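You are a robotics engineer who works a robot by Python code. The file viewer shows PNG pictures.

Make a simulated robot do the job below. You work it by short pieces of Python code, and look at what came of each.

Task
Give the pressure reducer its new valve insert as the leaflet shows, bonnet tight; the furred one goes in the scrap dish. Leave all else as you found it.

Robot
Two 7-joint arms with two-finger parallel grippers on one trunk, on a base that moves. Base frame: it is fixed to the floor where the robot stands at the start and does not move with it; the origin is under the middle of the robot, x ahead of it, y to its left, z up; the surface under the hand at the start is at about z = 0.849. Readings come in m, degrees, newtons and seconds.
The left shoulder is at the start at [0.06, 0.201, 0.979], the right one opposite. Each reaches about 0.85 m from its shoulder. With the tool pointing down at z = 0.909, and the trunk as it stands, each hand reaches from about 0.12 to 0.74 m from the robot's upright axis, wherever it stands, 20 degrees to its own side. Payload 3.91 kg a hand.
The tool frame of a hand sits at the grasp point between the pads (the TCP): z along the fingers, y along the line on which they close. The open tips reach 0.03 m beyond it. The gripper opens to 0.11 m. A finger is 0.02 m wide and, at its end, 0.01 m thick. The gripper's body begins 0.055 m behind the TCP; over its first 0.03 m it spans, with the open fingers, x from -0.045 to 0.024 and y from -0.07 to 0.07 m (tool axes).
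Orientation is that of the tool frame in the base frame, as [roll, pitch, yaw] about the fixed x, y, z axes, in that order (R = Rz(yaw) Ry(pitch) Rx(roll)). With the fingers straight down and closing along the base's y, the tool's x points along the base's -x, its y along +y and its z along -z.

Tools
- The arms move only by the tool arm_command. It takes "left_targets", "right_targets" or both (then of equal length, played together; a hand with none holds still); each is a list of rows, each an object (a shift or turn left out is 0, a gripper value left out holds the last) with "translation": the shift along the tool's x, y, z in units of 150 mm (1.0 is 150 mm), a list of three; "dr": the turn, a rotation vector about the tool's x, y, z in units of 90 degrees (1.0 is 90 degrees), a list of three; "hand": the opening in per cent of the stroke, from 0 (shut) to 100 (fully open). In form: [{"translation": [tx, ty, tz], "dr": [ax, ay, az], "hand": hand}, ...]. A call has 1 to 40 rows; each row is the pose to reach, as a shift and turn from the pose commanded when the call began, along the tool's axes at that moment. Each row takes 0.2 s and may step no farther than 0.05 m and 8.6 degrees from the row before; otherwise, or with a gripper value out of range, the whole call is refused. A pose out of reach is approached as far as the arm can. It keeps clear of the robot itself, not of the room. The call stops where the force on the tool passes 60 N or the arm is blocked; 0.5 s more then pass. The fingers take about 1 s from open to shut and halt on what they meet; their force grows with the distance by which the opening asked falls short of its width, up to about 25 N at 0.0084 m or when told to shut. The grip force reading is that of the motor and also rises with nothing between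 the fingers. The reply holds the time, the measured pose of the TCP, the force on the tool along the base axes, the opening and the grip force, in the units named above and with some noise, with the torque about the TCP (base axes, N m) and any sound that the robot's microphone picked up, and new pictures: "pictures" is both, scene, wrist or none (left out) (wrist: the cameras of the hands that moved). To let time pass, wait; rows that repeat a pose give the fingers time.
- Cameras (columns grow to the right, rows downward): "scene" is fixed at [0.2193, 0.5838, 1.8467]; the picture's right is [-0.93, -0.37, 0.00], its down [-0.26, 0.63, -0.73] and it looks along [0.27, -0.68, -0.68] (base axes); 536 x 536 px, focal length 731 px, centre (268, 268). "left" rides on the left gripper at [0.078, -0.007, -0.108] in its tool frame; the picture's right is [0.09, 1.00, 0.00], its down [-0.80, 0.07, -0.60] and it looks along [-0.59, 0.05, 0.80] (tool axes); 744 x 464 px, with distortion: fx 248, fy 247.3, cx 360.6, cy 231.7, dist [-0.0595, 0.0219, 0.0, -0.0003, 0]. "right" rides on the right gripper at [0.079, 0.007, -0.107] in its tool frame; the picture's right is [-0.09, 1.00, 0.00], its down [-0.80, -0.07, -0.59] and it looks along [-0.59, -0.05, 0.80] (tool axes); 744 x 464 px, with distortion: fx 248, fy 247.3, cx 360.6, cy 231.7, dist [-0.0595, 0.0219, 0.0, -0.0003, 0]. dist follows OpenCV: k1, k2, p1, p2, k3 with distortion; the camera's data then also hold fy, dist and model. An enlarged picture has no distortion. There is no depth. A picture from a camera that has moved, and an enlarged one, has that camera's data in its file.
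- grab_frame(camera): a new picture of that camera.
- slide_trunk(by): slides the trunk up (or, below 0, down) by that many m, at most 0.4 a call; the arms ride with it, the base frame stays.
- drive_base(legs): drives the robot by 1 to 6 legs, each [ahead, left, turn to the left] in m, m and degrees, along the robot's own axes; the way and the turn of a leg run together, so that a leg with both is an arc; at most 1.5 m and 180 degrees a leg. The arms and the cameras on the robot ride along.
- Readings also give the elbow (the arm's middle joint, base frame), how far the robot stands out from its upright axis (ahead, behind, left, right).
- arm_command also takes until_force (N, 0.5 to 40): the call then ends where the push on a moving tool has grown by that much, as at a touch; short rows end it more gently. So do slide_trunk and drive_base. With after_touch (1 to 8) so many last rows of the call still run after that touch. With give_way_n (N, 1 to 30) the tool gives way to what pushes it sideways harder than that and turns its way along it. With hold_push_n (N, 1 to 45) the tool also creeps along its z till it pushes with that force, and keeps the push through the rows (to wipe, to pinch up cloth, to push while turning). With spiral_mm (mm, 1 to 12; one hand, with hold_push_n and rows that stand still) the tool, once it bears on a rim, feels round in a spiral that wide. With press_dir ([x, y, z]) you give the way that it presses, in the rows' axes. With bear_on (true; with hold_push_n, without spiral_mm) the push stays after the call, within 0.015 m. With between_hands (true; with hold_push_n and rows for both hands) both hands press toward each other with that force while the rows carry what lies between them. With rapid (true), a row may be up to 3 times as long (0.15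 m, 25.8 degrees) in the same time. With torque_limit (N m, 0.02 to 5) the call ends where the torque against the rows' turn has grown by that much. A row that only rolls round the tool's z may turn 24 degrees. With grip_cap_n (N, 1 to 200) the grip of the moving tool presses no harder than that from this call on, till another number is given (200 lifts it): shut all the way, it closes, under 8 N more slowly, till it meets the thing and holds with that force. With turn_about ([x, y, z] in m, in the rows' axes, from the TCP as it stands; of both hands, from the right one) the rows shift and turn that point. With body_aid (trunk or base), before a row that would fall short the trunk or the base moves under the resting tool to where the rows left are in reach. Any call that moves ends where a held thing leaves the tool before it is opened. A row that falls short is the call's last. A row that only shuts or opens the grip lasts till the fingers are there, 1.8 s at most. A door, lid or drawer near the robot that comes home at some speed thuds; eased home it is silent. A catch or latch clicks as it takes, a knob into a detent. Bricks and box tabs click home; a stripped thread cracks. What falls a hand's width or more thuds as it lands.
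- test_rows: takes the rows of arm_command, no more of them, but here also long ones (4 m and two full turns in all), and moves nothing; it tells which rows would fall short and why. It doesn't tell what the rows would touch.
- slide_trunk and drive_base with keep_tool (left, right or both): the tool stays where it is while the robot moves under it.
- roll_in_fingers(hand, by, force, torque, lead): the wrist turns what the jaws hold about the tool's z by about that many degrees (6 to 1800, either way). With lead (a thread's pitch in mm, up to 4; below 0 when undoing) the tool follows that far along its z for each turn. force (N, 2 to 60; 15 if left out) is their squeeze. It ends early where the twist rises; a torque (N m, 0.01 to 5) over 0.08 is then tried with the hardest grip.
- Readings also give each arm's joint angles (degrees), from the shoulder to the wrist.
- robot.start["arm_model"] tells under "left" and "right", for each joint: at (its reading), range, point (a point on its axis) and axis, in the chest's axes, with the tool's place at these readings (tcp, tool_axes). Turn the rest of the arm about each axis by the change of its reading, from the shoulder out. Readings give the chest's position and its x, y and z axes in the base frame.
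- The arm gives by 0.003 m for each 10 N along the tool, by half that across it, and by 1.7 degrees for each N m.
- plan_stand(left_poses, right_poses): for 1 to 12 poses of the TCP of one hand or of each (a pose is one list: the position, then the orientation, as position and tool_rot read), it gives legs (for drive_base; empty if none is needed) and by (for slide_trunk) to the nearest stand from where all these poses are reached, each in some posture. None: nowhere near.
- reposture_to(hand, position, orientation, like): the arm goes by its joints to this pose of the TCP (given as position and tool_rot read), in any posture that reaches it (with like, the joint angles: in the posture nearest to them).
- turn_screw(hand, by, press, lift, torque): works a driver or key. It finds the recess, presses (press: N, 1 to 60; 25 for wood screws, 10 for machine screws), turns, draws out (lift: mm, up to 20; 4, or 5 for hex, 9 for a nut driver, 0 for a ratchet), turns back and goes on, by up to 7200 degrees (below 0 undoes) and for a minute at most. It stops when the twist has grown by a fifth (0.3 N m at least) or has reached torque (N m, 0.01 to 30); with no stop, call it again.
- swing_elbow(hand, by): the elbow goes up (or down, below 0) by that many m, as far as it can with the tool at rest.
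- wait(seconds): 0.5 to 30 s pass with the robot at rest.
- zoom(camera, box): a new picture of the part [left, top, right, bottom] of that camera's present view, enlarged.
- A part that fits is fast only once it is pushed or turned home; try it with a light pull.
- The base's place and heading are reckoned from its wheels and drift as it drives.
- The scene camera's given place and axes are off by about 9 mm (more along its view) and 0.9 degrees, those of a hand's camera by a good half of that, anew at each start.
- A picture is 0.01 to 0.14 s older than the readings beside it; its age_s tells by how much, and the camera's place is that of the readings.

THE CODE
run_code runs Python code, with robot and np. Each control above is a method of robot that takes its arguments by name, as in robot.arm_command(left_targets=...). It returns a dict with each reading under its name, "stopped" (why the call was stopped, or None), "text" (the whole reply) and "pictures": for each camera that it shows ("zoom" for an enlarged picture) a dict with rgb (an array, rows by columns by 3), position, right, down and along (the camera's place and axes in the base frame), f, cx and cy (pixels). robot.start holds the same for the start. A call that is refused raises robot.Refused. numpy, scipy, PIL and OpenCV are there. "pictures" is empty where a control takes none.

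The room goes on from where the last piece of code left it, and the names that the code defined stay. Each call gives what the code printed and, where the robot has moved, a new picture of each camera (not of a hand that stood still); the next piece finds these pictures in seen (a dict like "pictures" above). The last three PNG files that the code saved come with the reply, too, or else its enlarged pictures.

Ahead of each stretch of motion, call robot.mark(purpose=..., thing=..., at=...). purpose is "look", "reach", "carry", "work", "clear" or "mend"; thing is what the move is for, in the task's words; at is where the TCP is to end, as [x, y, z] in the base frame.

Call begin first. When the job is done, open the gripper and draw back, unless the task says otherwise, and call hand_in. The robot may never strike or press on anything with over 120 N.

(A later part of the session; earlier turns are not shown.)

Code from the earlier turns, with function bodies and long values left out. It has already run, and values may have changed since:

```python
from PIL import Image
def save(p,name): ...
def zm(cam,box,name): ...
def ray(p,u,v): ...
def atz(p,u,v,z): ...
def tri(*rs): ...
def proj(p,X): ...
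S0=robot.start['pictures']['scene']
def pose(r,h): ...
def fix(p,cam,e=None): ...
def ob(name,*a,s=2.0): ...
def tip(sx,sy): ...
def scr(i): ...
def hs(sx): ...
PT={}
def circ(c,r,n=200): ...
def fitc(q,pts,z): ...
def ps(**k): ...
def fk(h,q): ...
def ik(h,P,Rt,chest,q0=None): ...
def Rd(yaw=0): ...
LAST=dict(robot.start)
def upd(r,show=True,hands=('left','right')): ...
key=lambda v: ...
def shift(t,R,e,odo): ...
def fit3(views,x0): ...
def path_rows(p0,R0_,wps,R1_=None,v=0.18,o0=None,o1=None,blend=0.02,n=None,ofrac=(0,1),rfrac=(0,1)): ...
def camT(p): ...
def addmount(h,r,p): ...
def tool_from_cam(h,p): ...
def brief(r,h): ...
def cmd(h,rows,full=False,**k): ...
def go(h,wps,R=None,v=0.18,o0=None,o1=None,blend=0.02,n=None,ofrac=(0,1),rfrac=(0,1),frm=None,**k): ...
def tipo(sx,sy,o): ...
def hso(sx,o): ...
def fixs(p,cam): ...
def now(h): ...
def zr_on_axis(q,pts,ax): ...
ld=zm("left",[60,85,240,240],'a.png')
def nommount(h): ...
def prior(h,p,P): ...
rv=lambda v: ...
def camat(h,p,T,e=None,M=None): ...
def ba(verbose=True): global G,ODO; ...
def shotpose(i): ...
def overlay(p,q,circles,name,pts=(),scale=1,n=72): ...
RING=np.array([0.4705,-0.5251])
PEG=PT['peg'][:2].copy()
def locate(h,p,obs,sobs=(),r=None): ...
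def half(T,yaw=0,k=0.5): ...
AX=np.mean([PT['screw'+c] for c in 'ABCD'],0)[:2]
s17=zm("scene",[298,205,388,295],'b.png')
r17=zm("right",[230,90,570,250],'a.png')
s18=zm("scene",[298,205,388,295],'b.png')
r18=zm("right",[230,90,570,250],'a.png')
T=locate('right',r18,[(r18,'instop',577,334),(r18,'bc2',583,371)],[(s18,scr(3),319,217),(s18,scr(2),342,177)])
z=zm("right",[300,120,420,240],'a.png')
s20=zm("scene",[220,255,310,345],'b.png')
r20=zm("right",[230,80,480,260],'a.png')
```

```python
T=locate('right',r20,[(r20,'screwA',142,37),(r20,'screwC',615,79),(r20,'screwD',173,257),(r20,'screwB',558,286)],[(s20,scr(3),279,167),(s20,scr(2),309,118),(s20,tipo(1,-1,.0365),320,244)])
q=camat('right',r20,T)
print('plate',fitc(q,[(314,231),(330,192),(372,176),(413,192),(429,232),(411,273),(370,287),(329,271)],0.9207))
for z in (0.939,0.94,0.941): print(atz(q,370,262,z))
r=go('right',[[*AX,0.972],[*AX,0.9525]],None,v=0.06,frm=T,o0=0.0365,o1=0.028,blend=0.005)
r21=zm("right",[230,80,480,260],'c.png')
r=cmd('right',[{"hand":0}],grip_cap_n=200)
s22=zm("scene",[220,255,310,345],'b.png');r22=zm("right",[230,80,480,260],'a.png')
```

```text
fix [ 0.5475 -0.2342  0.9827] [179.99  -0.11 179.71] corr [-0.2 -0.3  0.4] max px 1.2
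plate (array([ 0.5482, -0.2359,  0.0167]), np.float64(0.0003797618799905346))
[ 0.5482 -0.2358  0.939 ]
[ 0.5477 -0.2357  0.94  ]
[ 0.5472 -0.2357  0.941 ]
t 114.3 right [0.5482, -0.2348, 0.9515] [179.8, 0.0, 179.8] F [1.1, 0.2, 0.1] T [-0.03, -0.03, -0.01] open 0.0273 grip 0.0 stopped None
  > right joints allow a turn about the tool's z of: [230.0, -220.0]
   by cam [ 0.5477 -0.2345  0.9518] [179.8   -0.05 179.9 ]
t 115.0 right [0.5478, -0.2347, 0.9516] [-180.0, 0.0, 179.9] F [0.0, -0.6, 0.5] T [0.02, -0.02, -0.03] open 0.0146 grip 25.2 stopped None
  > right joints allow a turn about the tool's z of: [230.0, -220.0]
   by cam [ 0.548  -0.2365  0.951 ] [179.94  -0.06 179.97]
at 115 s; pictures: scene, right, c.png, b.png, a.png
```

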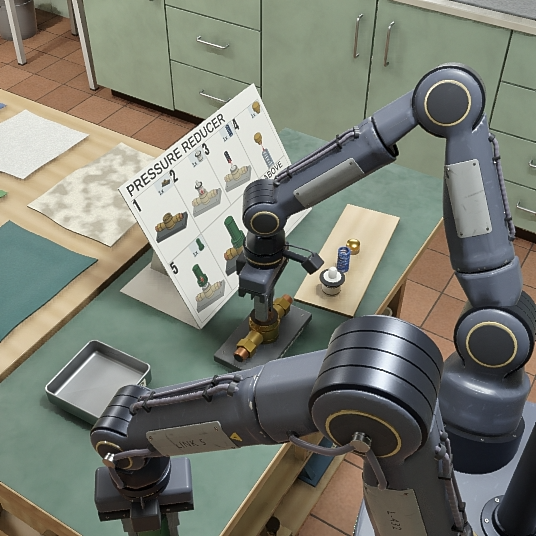

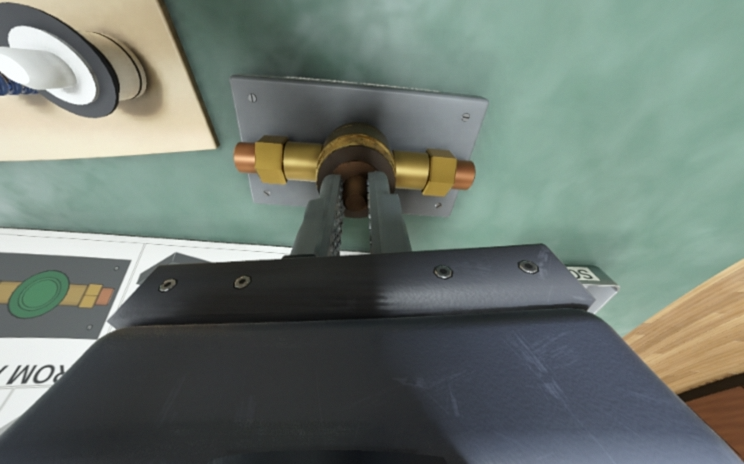

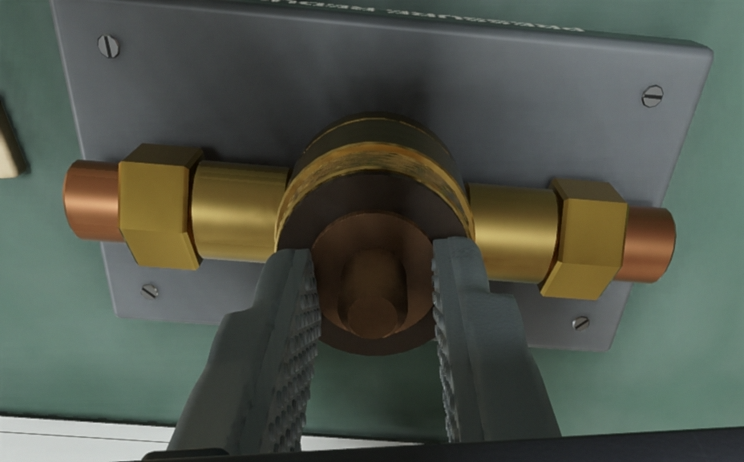

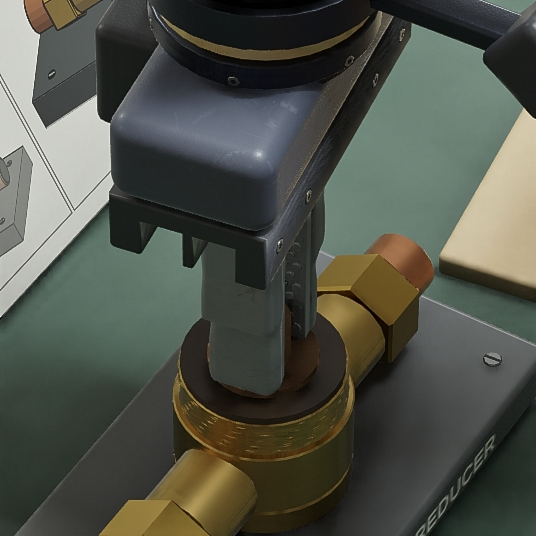

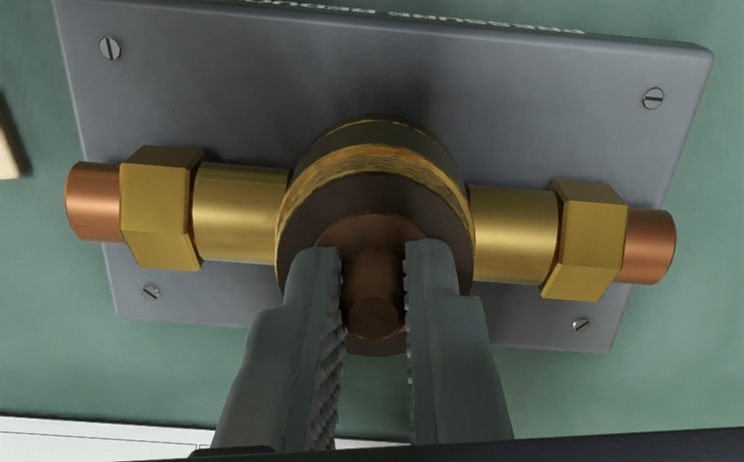

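```python
T=locate('right',r22,[(r22,'screwA',110,48),(r22,'screwC',653,98),(r22,'screwD',151,292),(r22,'screwB',581,325)],[(s22,scr(3),280,246),(s22,scr(2),309,197)])
INS_G=T
robot.mark(purpose="work",thing="furred valve insert",at=[*AX,1.015])
r=go('right',[[*T[0][:2],1.015]],None,v=0.03,frm=T,until_force=30)
R23=dict(LAST)
s23=zm("scene",[220,255,310,345],'b.png');r23=zm("right",[230,70,480,250],'a.png');rd=zm("right",[450,200,600,290],'c.png')
```

```text
fix [ 0.5481 -0.2356  0.9516] [179.96   0.04 179.95] corr [0.1 0.3 0.4] max px 1.3
t 118.8 right [0.5484, -0.2342, 1.0165] [-180.0, 0.0, 179.9] F [-0.6, 0.0, -1.0] T [0.01, 0.03, 0.0] open 0.0146 grip 25.2 stopped None
  > right joints allow a turn about the tool's z of: [160.0, -220.0]
   by cam [ 0.5483 -0.2353  1.0156] [-179.98   -0.02 -179.97]
at 119 s; pictures: scene, right, b.png, a.png, c.png
```

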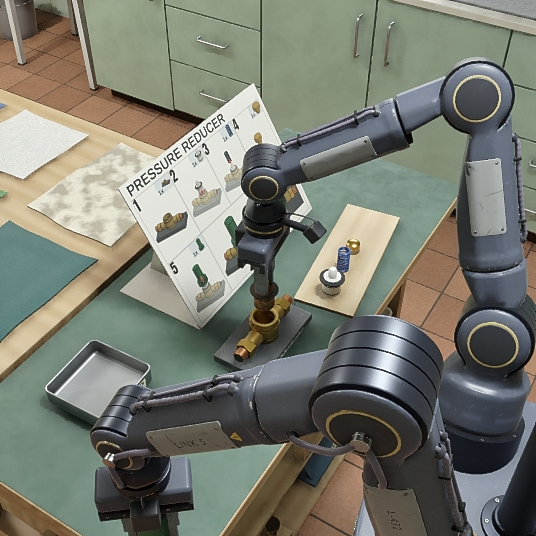

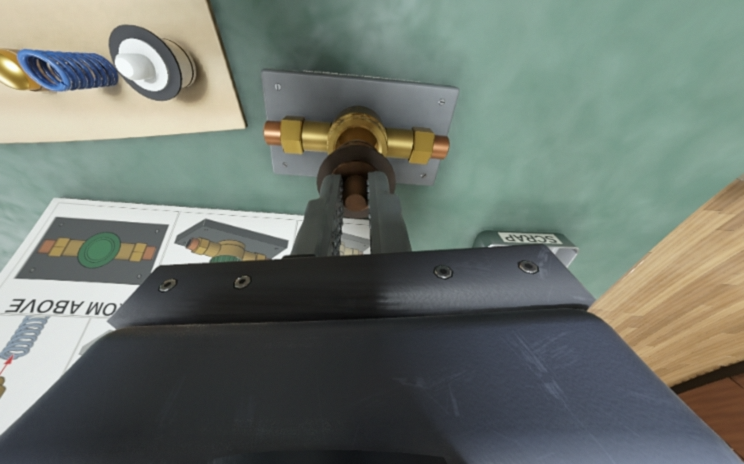

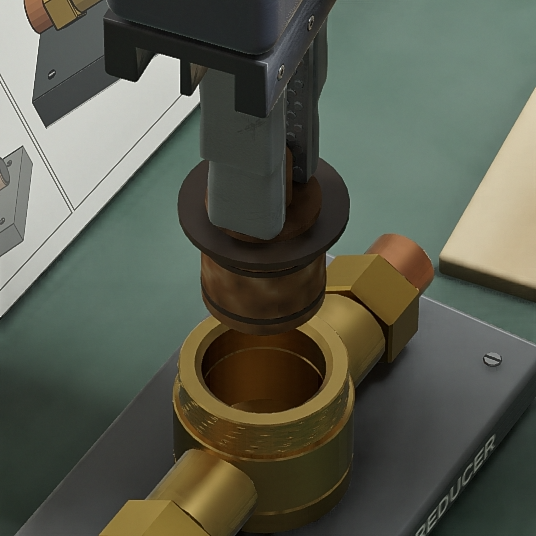

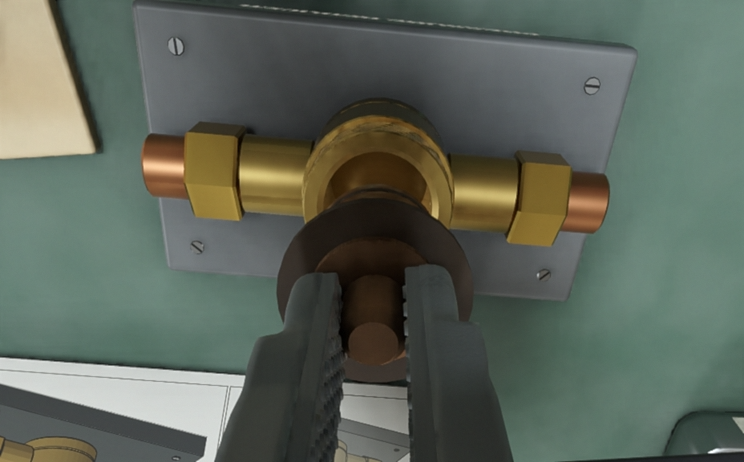

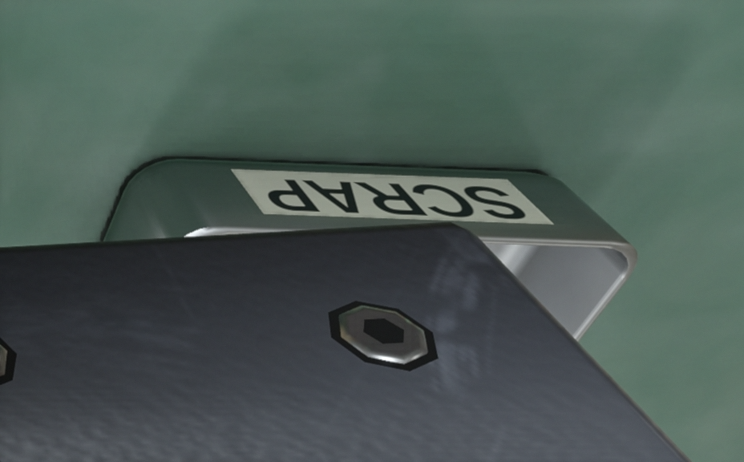

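```python
sd=robot.zoom(camera="scene",box=[35,325,165,445])['pictures']['zoom'];qs=fix(sd,'scene');ql=camat('left',ld,shotpose(8))
C=[tri(ray(qs,*a),ray(ql,*b)) for a,b in (((240,83),(208,68)),((474,190),(540,268)),((283,408),(452,431)),((43,285),(165,285)))]
for c in C: print(c)
DISH=np.mean([c[0] for c in C],0);print(DISH)
S=fix(S0,'scene');b1=atz(S,200,329,0.85);b2=atz(S,312,208,0.85);nrm=np.cross(b2-b1,PT['lf1']-b1);o,d=ray(S,118,188);print('leaflet',b1,o+d*((b1-o)@nrm)/(d@nrm))
T=locate('right',r23,[(r23,'screwA',176,46),(r23,'screwC',592,86),(r23,'screwD',197,247),(r23,'screwB',544,275)],[(s23,scr(3),281,72),(s23,scr(2),311,22)])
DP=DISH[:2]+[-0.012,-0.005]
rows=path_rows(T[0],T[1],[[*DP,0.995],[*DP,0.935]],None,v=0.18,blend=0.04)
print(robot.test_rows(right_targets=rows)['text'])
```

```text
(array([ 0.8149, -0.0943,  0.8848]), [0.0012, 0.0012])
(array([ 0.6933, -0.0809,  0.8836]), [0.0007, 0.0007])
(array([0.7091, 0.0415, 0.8823]), [0.0012, 0.0012])
(array([0.8315, 0.0261, 0.8818]), [0.0009, 0.0009])
[ 0.7622 -0.0269  0.8831]
leaflet [ 0.6678 -0.2166  0.85  ] [ 0.8084 -0.2305  1.1228]
fix [ 0.5481 -0.2354  1.0162] [179.99   0.03 179.98] corr [-0.2 -0.5  0.3] max px 1.0
every row is in reach
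at 119 s; pictures: scene, 158_zoom.png
```

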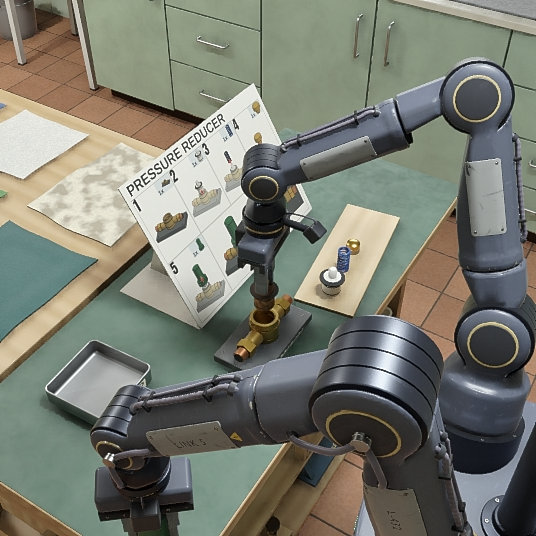

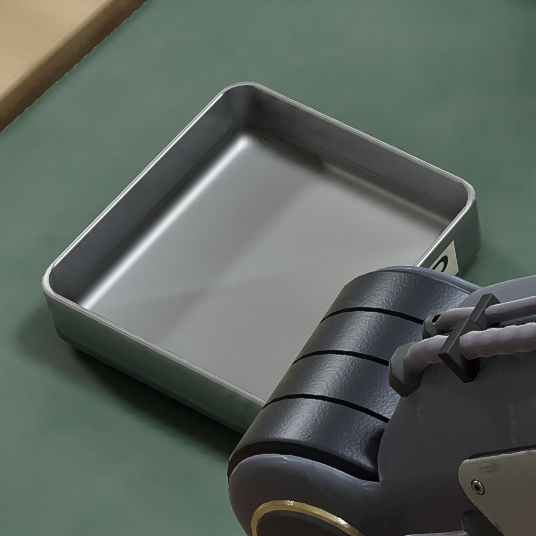

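```python
robot.mark(purpose="carry",thing="furred valve insert",at=[*DP,0.924])
r=go('right',[[*DP,0.998],[*DP,0.938]],None,v=0.18,blend=0.03,frm=T)
r=go('right',[[*now('right')[0][:2],0.917]],None,v=0.018,until_force=3.5)
s24=zm("scene",[45,315,155,425],'b.png');r24=zm("right",[230,70,480,250],'a.png')
```

```text
t 122.0 right [0.7512, -0.0316, 0.9372] [-179.9, 0.0, 179.9] F [-0.3, 0.1, 0.8] T [0.0, -0.01, 0.0] open 0.0146 grip 25.4 stopped None
  > right joints allow a turn about the tool's z of: [150.0, -200.0]
   by cam [ 0.751  -0.0322  0.9368] [179.96  -0.05 179.92]
t 124.0 right [0.7513, -0.0327, 0.9253] [-180.0, 0.1, 179.9] F [1.1, -0.4, -0.5] T [0.0, -0.02, -0.03] open 0.0146 grip 24.2 stopped stopped in row 7 (right hand): the force on the tool changed by as much as was asked; the commanded pose now lies on the row's line, as far along as the tool got
  > right joints allow a turn about the tool's z of: [160.0, -210.0]
  > stopped in row 7 (right hand): the force on the tool changed by as much as was asked; the commanded pose now lies on the row's line, as far along as the tool got
   by cam [ 0.7511 -0.0311  0.9264] [-179.98    0.07  179.89]
at 124 s; pictures: scene, right, b.png, a.png
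```

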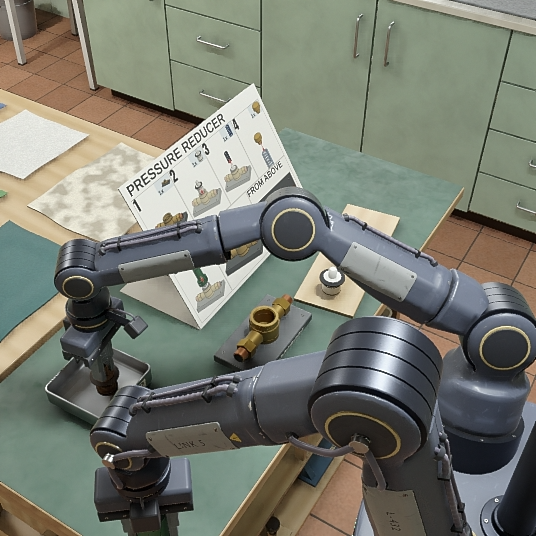

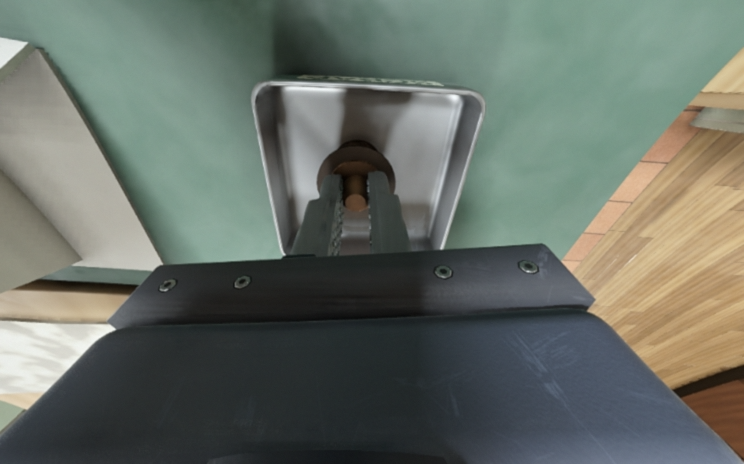

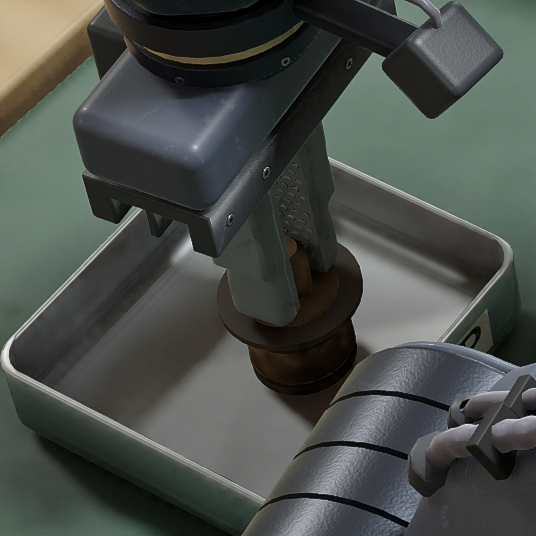

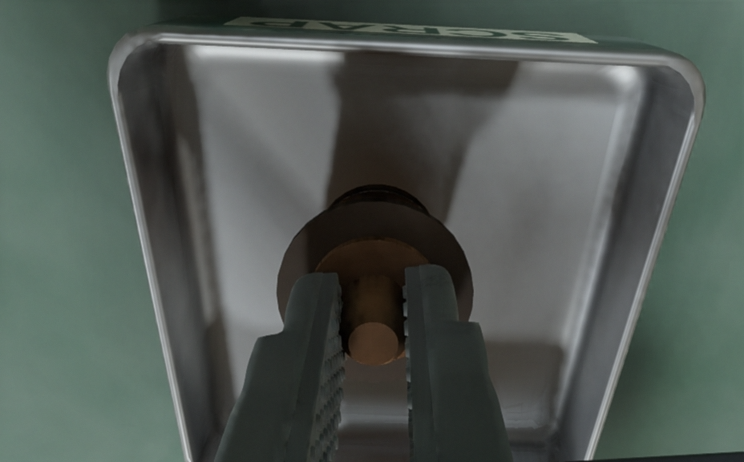

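```python
NI=PT['instop'][:2].copy()
robot.mark(purpose="clear",thing="furred valve insert",at=[*DP,0.99])
r=cmd('right',[{"hand":0.032/0.11*100}])
robot.mark(purpose="reach",thing="new valve insert",at=[*NI,0.9305])
p=now('right')[0]
r=go('right',[[*p[:2],0.995],[*NI,0.995],[*NI,0.96]],None,v=0.2,blend=0.03)
R25=dict(LAST)
s25=zm("scene",[285,215,375,305],'b.png');r25=zm("right",[250,80,550,250],'a.png');s25b=zm("scene",[45,325,155,435],'c.png')
```

```text
t 124.5 right [0.7506, -0.0306, 0.9253] [-179.9, 0.0, 179.9] F [-0.6, 0.0, -0.1] T [-0.02, -0.03, -0.01] open 0.0323 grip 0.0 stopped None
  > right joints allow a turn about the tool's z of: [160.0, -210.0]
   by cam [ 0.7497 -0.0329  0.9254] [-179.87   -0.07  179.93]
t 129.2 right [0.4731, -0.3952, 0.959] [-180.0, 0.0, 179.9] F [0.2, -1.0, -0.1] T [0.0, 0.01, 0.02] open 0.0323 grip 0.0 stopped None
  > right joints allow a turn about the tool's z of: [190.0, -170.0]
   by cam [ 0.4744 -0.3954  0.9589] [179.98   0.02 179.86]
at 129 s; pictures: scene, right, b.png, a.png, c.png
```

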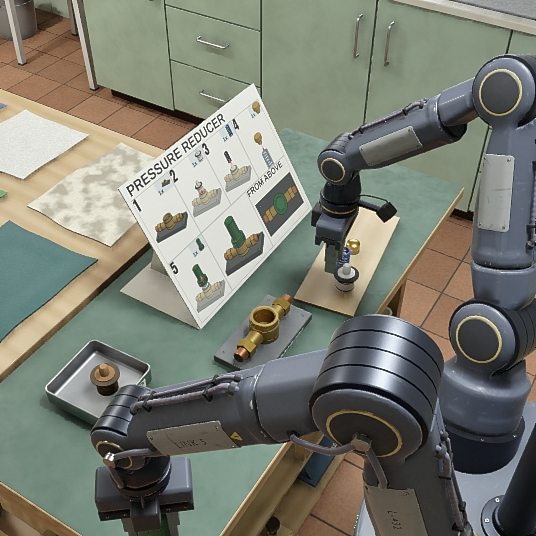

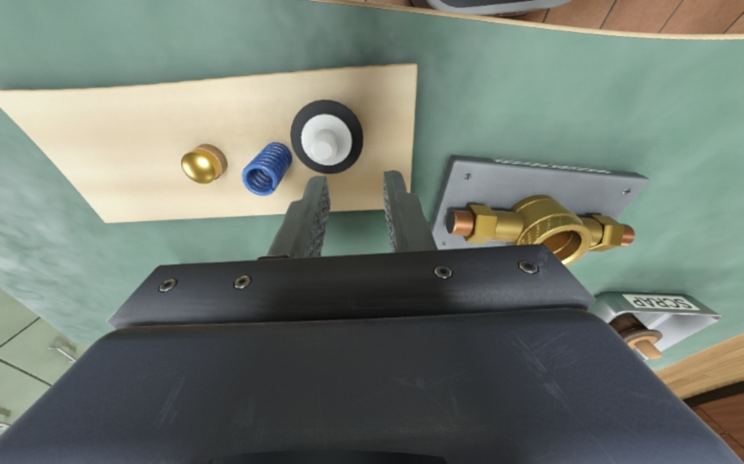

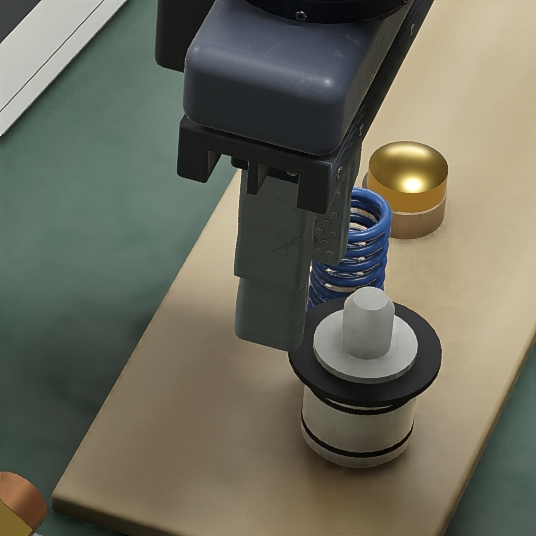

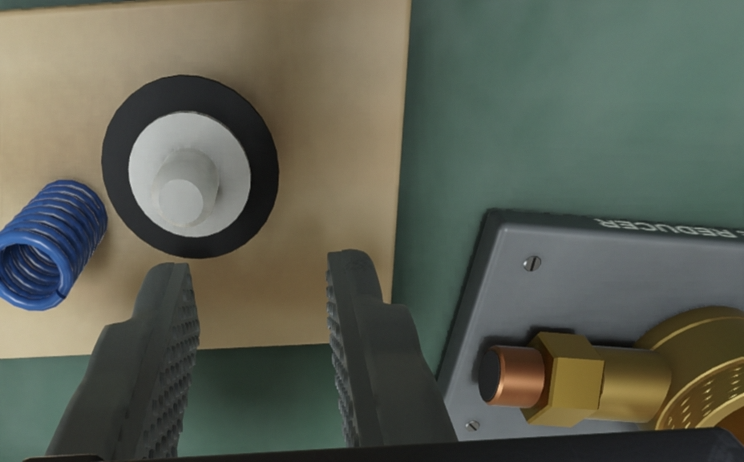

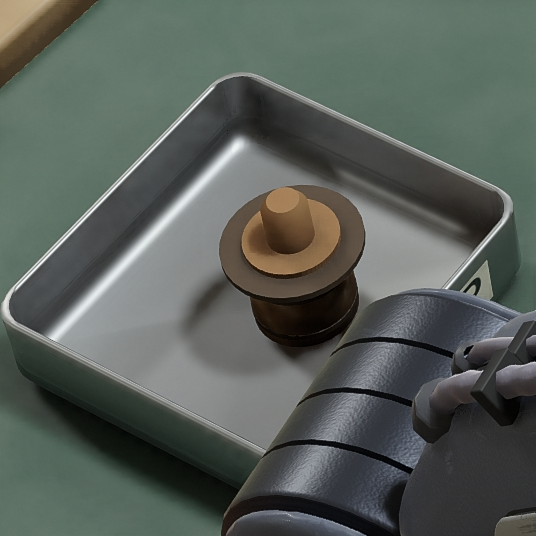

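```python
T=locate('right',r25,[(r25,'screwA',532,263),(r25,'screwD',473,426)],[(s25,scr(3),338,173),(s25,scr(2),361,130),(s25,tipo(1,-1,.0323),340,265)])
q=camat('right',r25,T);qs=fix(s25,'scene')
print('stem top',tri(ray(q,180,201),ray(qs,369,298)))
pl=[(128,176),(145,131),(190,111),(233,129),(251,173),(233,218),(189,237),(146,219)];dc=[(102,168),(128,101),(190,75),(253,101),(279,166),(254,231),(190,258),(127,232)]
print('plate',fit3([(q,pl),(qs,[(314,342),(330,368),(365,378),(402,368),(418,343),(402,318),(330,317)])],[.45,-.41,.8985,.0167]))
print('disc',fit3([(q,dc),(qs,[(312,384),(365,400),(420,385),(442,348),(420,312)])],[.45,-.41,.8965,.0245]))
r25b=zm("right",[160,110,310,210],'a.png');qb=camat('right',r25b,T)
overlay(r25b,qb,[([*RING,0.879],0.0134),([*PEG,0.9055],0.0124)],'a.png')
overlay(s25,qs,[([*RING,0.879],0.0134),([*PEG,0.9055],0.0124)],'b.png',[PT['bc2']],n=36)
overlay(seen['right'],camat('right',seen['right'],T),[],'c.png',[PT['bc1'],PT['bc2'],PT['bc3'],PT['screwC']])
```

```text
fix [ 0.4733 -0.3962  0.9591] [-179.99   -0.    179.86] corr [-0.7 -0.9  0.2] max px 3.3
stem top (array([ 0.4522, -0.4151,  0.9174]), [0.0003, 0.0003])
plate (array([ 0.4518, -0.4148,  0.8988,  0.0168]), np.float64(0.0009699537808230269))
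disc (array([ 0.4518, -0.4147,  0.897 ,  0.0246]), np.float64(0.001274204163939932))
at 129 s; pictures: a.png, b.png, c.png
```

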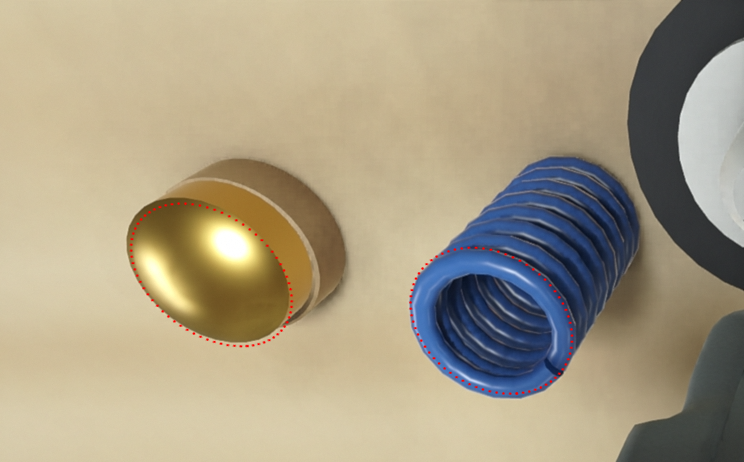

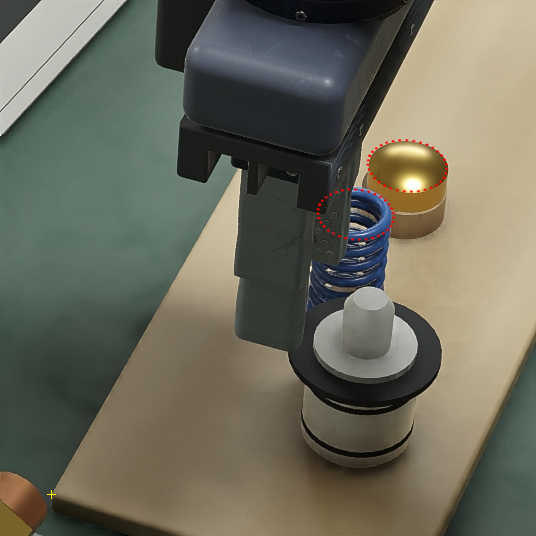

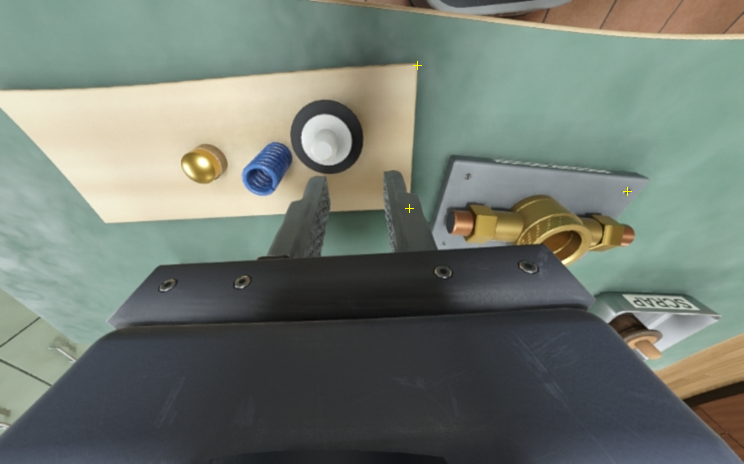

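```python
NI=np.array([0.4519,-0.4149])
robot.mark(purpose="reach",thing="new valve insert",at=[*NI,0.9305])
r=go('right',[[*NI,0.96],[*NI,0.953]],None,v=0.07,blend=0.006,frm=T,o0=0.0323,o1=0.029)
R26=dict(LAST)
s26=zm("scene",[295,215,385,305],'b.png');r26=zm("right",[250,80,550,250],'a.png')
```

```text
t 130.4 right [0.4513, -0.4148, 0.9512] [-180.0, -0.1, 179.9] F [0.3, 0.0, 0.3] T [0.01, 0.01, 0.01] open 0.0294 grip 0.0 stopped None
  > right joints allow a turn about the tool's z of: [190.0, -160.0]
   by cam [ 0.4523 -0.4139  0.9525] [179.98  -0.08 179.89]
at 130 s; pictures: scene, right, b.png, a.png
```

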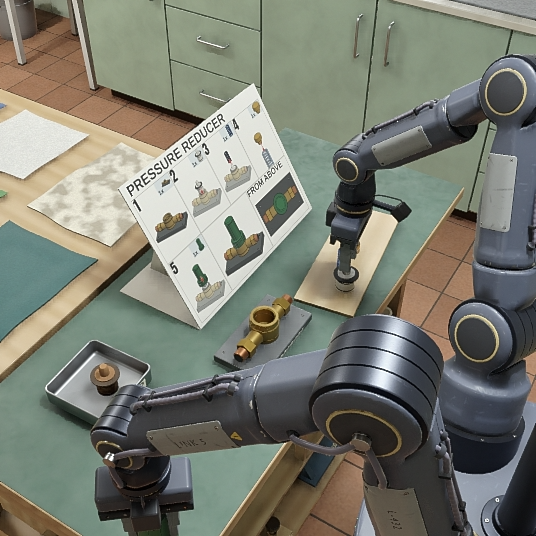

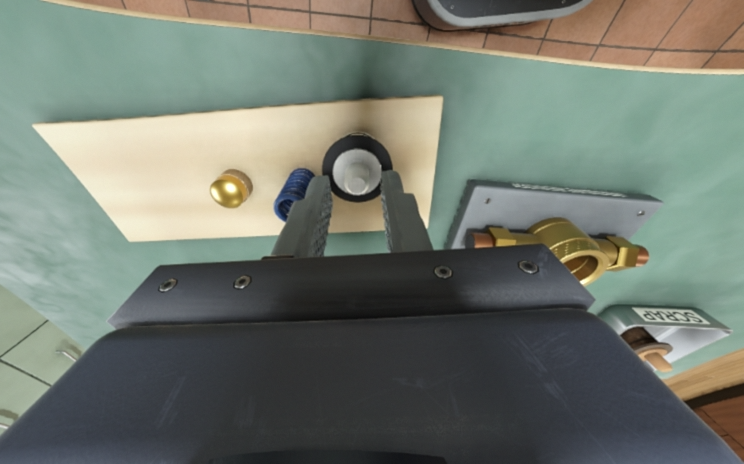

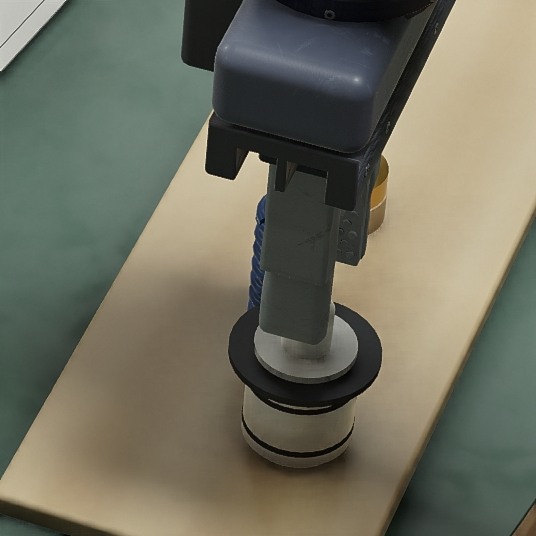

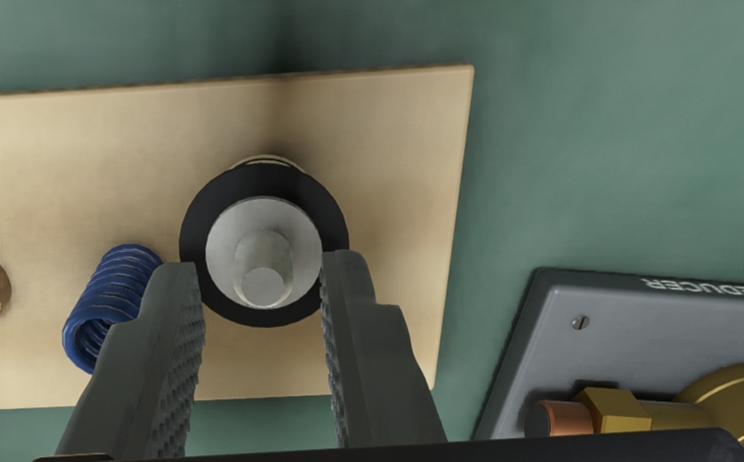

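```python
PT['ni']=np.array([*NI,0.9178])
T=locate('right',r26,[(r26,'screwA',581,323),(r26,'ni',263,287),(r26,'bc1',475,66)],[(s26,scr(3),367,170),(s26,scr(2),389,126),(s26,tipo(1,-1,.0294),358,266)])
print(fitc(camat('right',r26,T),[(205,255),(222,214),(263,196),(305,213),(323,252),(305,295),(263,312),(222,296)],0.8988))
r=go('right',[[*NI,0.946],[*NI,0.9305]],None,v=0.05,frm=T,blend=0.003)
r27=zm("right",[230,80,480,260],'c.png')
r=cmd('right',[{"hand":0}])
R28=dict(LAST)
s28=zm("scene",[295,215,385,305],'b.png');r28=zm("right",[230,80,480,260],'a.png')
```

```text
fix [ 0.4518 -0.4151  0.9522] [179.98  -0.06 179.87] corr [-0.1 -0.9  0.2] max px 2.1
(array([ 0.4521, -0.415 ,  0.0172]), np.float64(0.000422803912772593))
t 131.6 right [0.4528, -0.4142, 0.9313] [-180.0, -0.1, 179.9] F [-1.3, 0.3, 0.4] T [-0.01, -0.01, -0.03] open 0.0294 grip 0.1 stopped None
  > right joints allow a turn about the tool's z of: [260.0, -170.0]
   by cam [ 0.4523 -0.4131  0.9298] [179.99  -0.08 179.91]
t 132.6 right [0.4533, -0.4141, 0.9311] [-180.0, -0.1, 179.9] F [-0.4, 0.2, 0.4] T [-0.02, 0.03, -0.02] open 0.0146 grip 25.1 stopped None
  > right joints allow a turn about the tool's z of: [260.0, -170.0]
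   by cam [ 0.4534 -0.4141  0.9303] [179.95  -0.12 179.92]
at 133 s; pictures: scene, right, c.png, b.png, a.png
```

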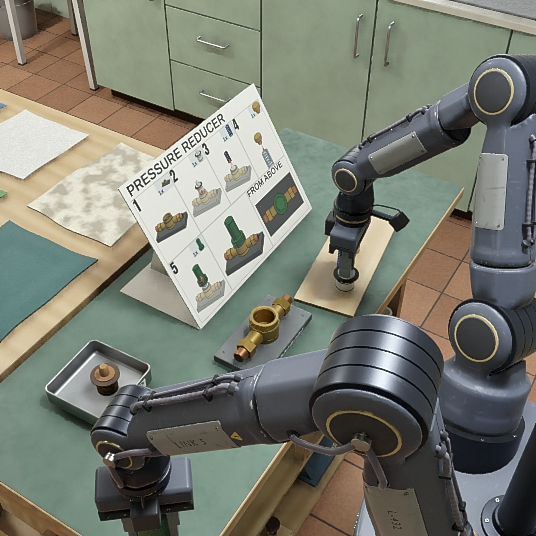

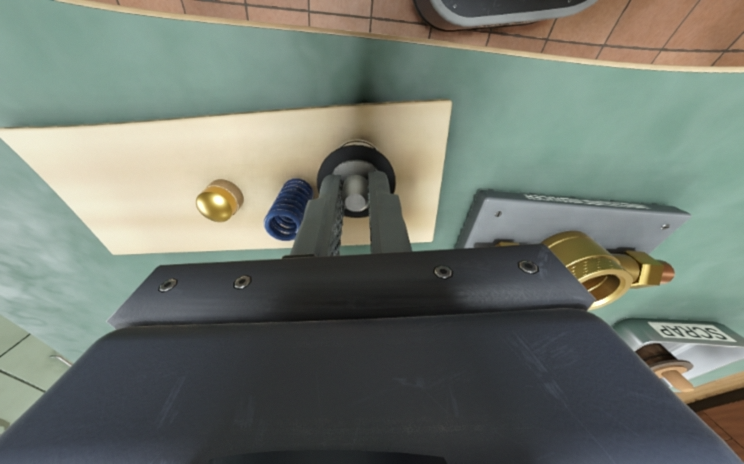

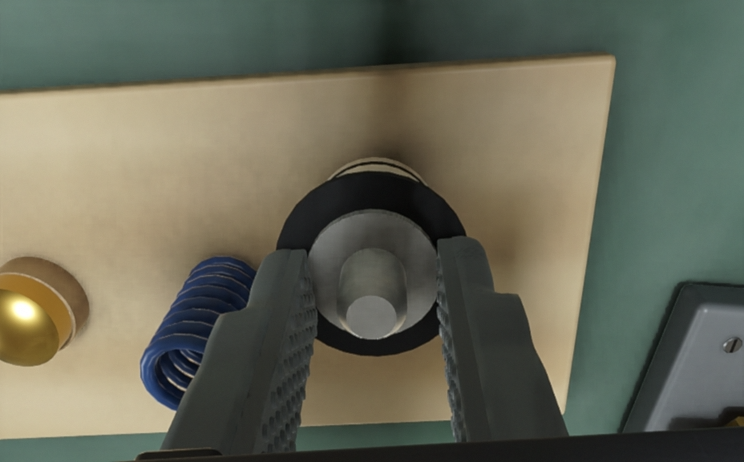

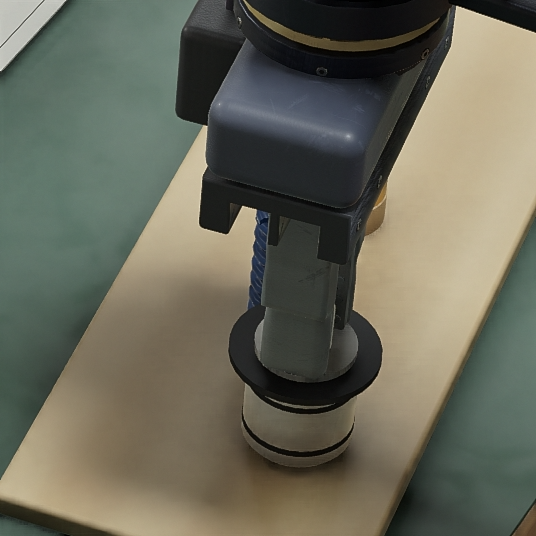

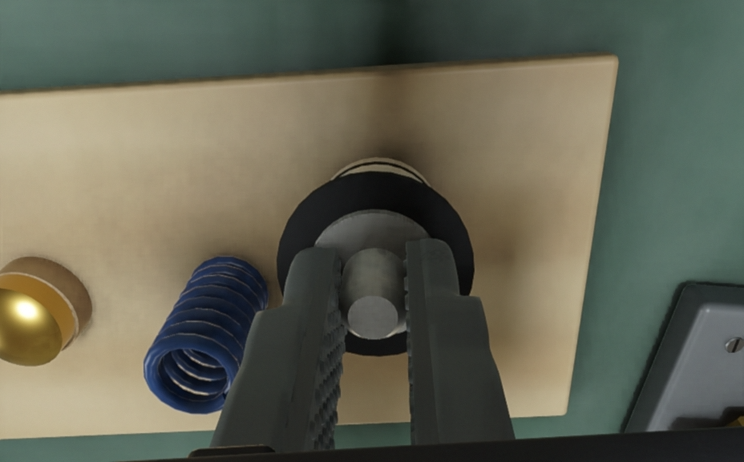

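```python
IP=np.array([0.5483,-0.2357])
robot.mark(purpose="carry",thing="new valve insert",at=[*IP,0.952])
T=(np.array([0.4524,-0.415,0.9306]),now('right')[1])
r=go('right',[[*T[0][:2],1.02],[*IP,1.02],[*IP,0.997]],None,v=0.16,frm=T,blend=0.035)
R29=dict(LAST)
s29=zm("scene",[220,255,310,345],'b.png');r29=zm("right",[230,70,480,250],'a.png')
```

```text
t 136.0 right [0.5484, -0.2351, 0.9983] [179.9, 0.1, 179.8] F [0.5, 0.0, -0.5] T [-0.02, 0.0, -0.01] open 0.0146 grip 24.3 stopped None
  > right joints allow a turn about the tool's z of: [160.0, -220.0]
   by cam [ 0.5486 -0.234   0.9977] [179.92   0.08 179.85]
at 136 s; pictures: scene, right, b.png, a.png
```

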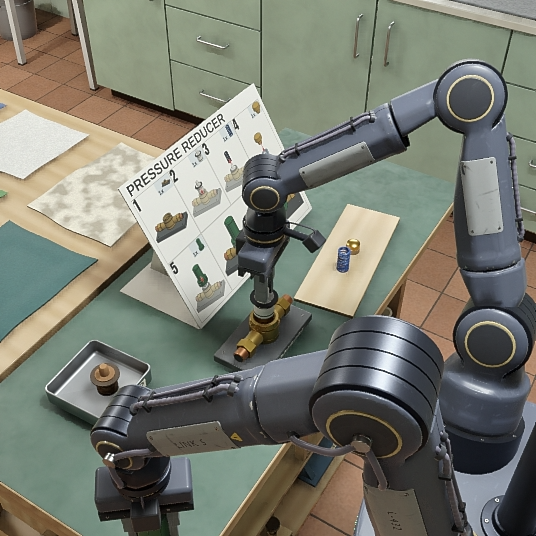

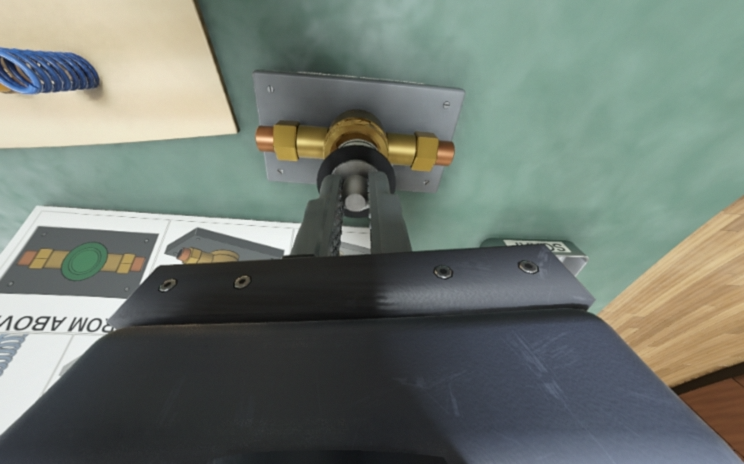

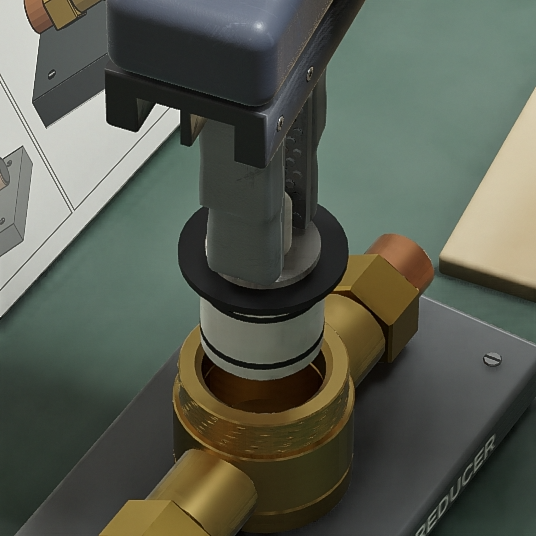

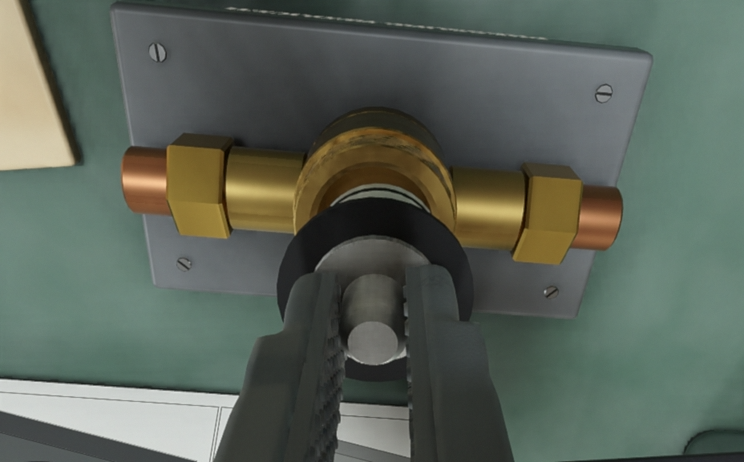

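```python
T=locate('right',r29,[(r29,'screwA',157,52),(r29,'screwC',604,93),(r29,'screwD',184,263),(r29,'screwB',550,292)],[(s29,scr(3),280,124),(s29,scr(2),310,74)])
IP=np.array([0.5482,-0.2357])
robot.mark(purpose="work",thing="new valve insert",at=[*IP,0.952])
r=go('right',[[*IP,0.994],[*IP,0.947]],None,v=0.025,frm=T,blend=0.002,until_force=14)
R30=dict(LAST)
s30=zm("scene",[220,255,310,345],'b.png');r30=zm("right",[230,80,480,260],'a.png')
```

```text
fix [ 0.5482 -0.2348  0.998 ] [179.9    0.17 179.85] corr [-0.3 -0.4  0.1] max px 1.6
t 139.3 right [0.548, -0.2352, 0.9511] [-180.0, 0.1, 179.8] F [-1.7, -0.4, 11.6] T [-0.08, 0.16, 0.0] open 0.0146 grip 24.9 stopped None
  > right joints allow a turn about the tool's z of: [230.0, -220.0]
   by cam [ 0.5486 -0.2352  0.9514] [-179.99    0.04  179.83]
at 139 s; pictures: scene, right, b.png, a.png
```

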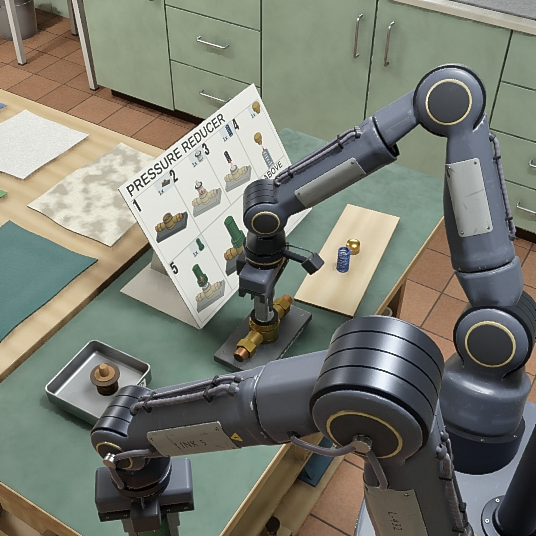

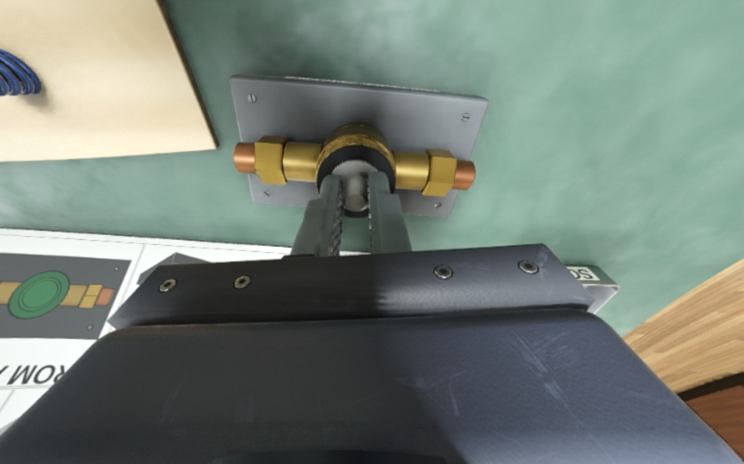

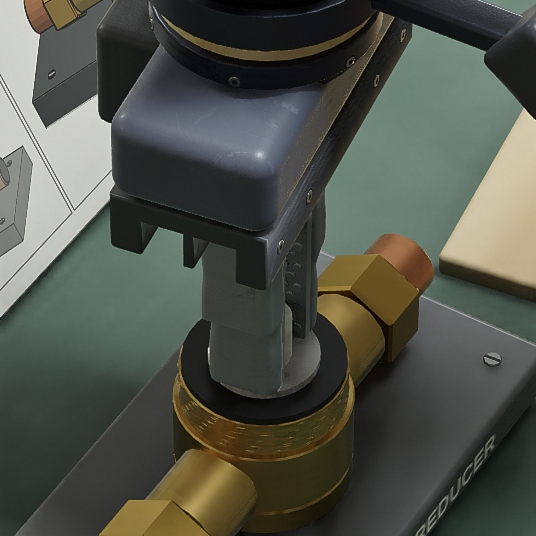

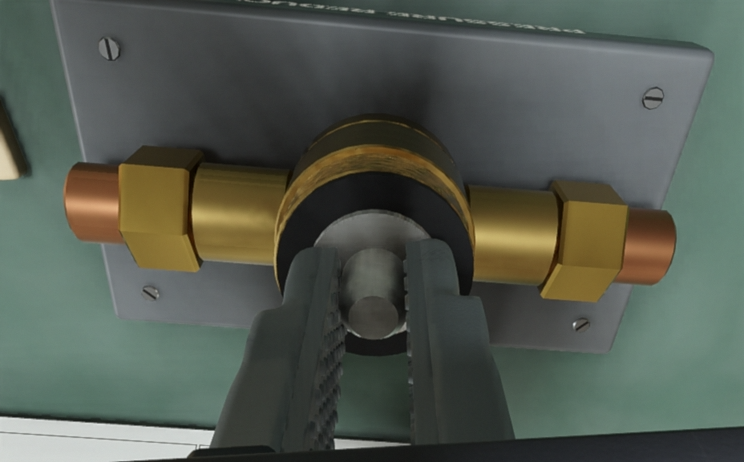

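```python
up=lambda mm:{"translation":[0,0,-mm/150]}
r=cmd('right',[up(2),up(4),up(5.0),up(5.0),up(5.0),up(5.0)],full=True)
s31=zm("scene",[220,255,310,345],'b.png');r31=zm("right",[230,80,480,260],'a.png')
Image.fromarray(np.hstack([np.asarray(p['rgb'])[330:450,170:360] for p in (s22,s30,s31)]).astype(np.uint8)).resize((1140,240),Image.LANCZOS).save('c.png')
```

```text
t: 140.6
left_position: [0.5189, 0.2104, 0.9882]
left_tool_rot: [179.9, -0.5, -60.1]
left_ft_force: [-0.2, -1.2, -0.2]
left_mean force: [-0.05, -0.04, -0.88]
left_wrist_torque: [-0.01, -0.02, -0.03]
left_opening: 0.0397
left_grip_force: 24.2
left_joint angles: [-42.4, 22.6, -47.7, 110.2, -3.8, 53.0, 119.4]
left_elbow: [0.2666, 0.2114, 1.3819]
right_position: [0.5482, -0.2353, 0.9511]
right_tool_rot: [179.9, 0.1, 179.8]
right_ft_force: [-0.5, 1.1, 2.3]
right_mean force: [-0.58, 0.54, 2.28]
right_wrist_torque: [-0.01, 0.02, -0.02]
right_opening: 0.0146
right_grip_force: 25.5
right_joint angles: [6.0, 25.1, 10.6, 106.8, -30.9, 53.8, 23.5]
right_elbow: [0.3148, -0.3364, 1.3427]
right joints allow a turn about the tool's z of: [230.0, -220.0]
trunk travel left (down, up): [-0.503, 0.087]
robot x, y, heading: [0.1065, -0.0191, -0.3]
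stands out: [0.49, 0.287, 0.299, 0.39]
chest position: [0.1126, -0.0148, 1.0585]
chest axes: [[1.0, 0.0002, -0.0016], [-0.0002, 1.0, 0.0], [0.0016, 0.0, 1.0]]
   by cam [ 0.5488 -0.2353  0.9514] [179.95   0.06 179.81]
at 141 s; pictures: scene, b.png, a.png, c.png
```

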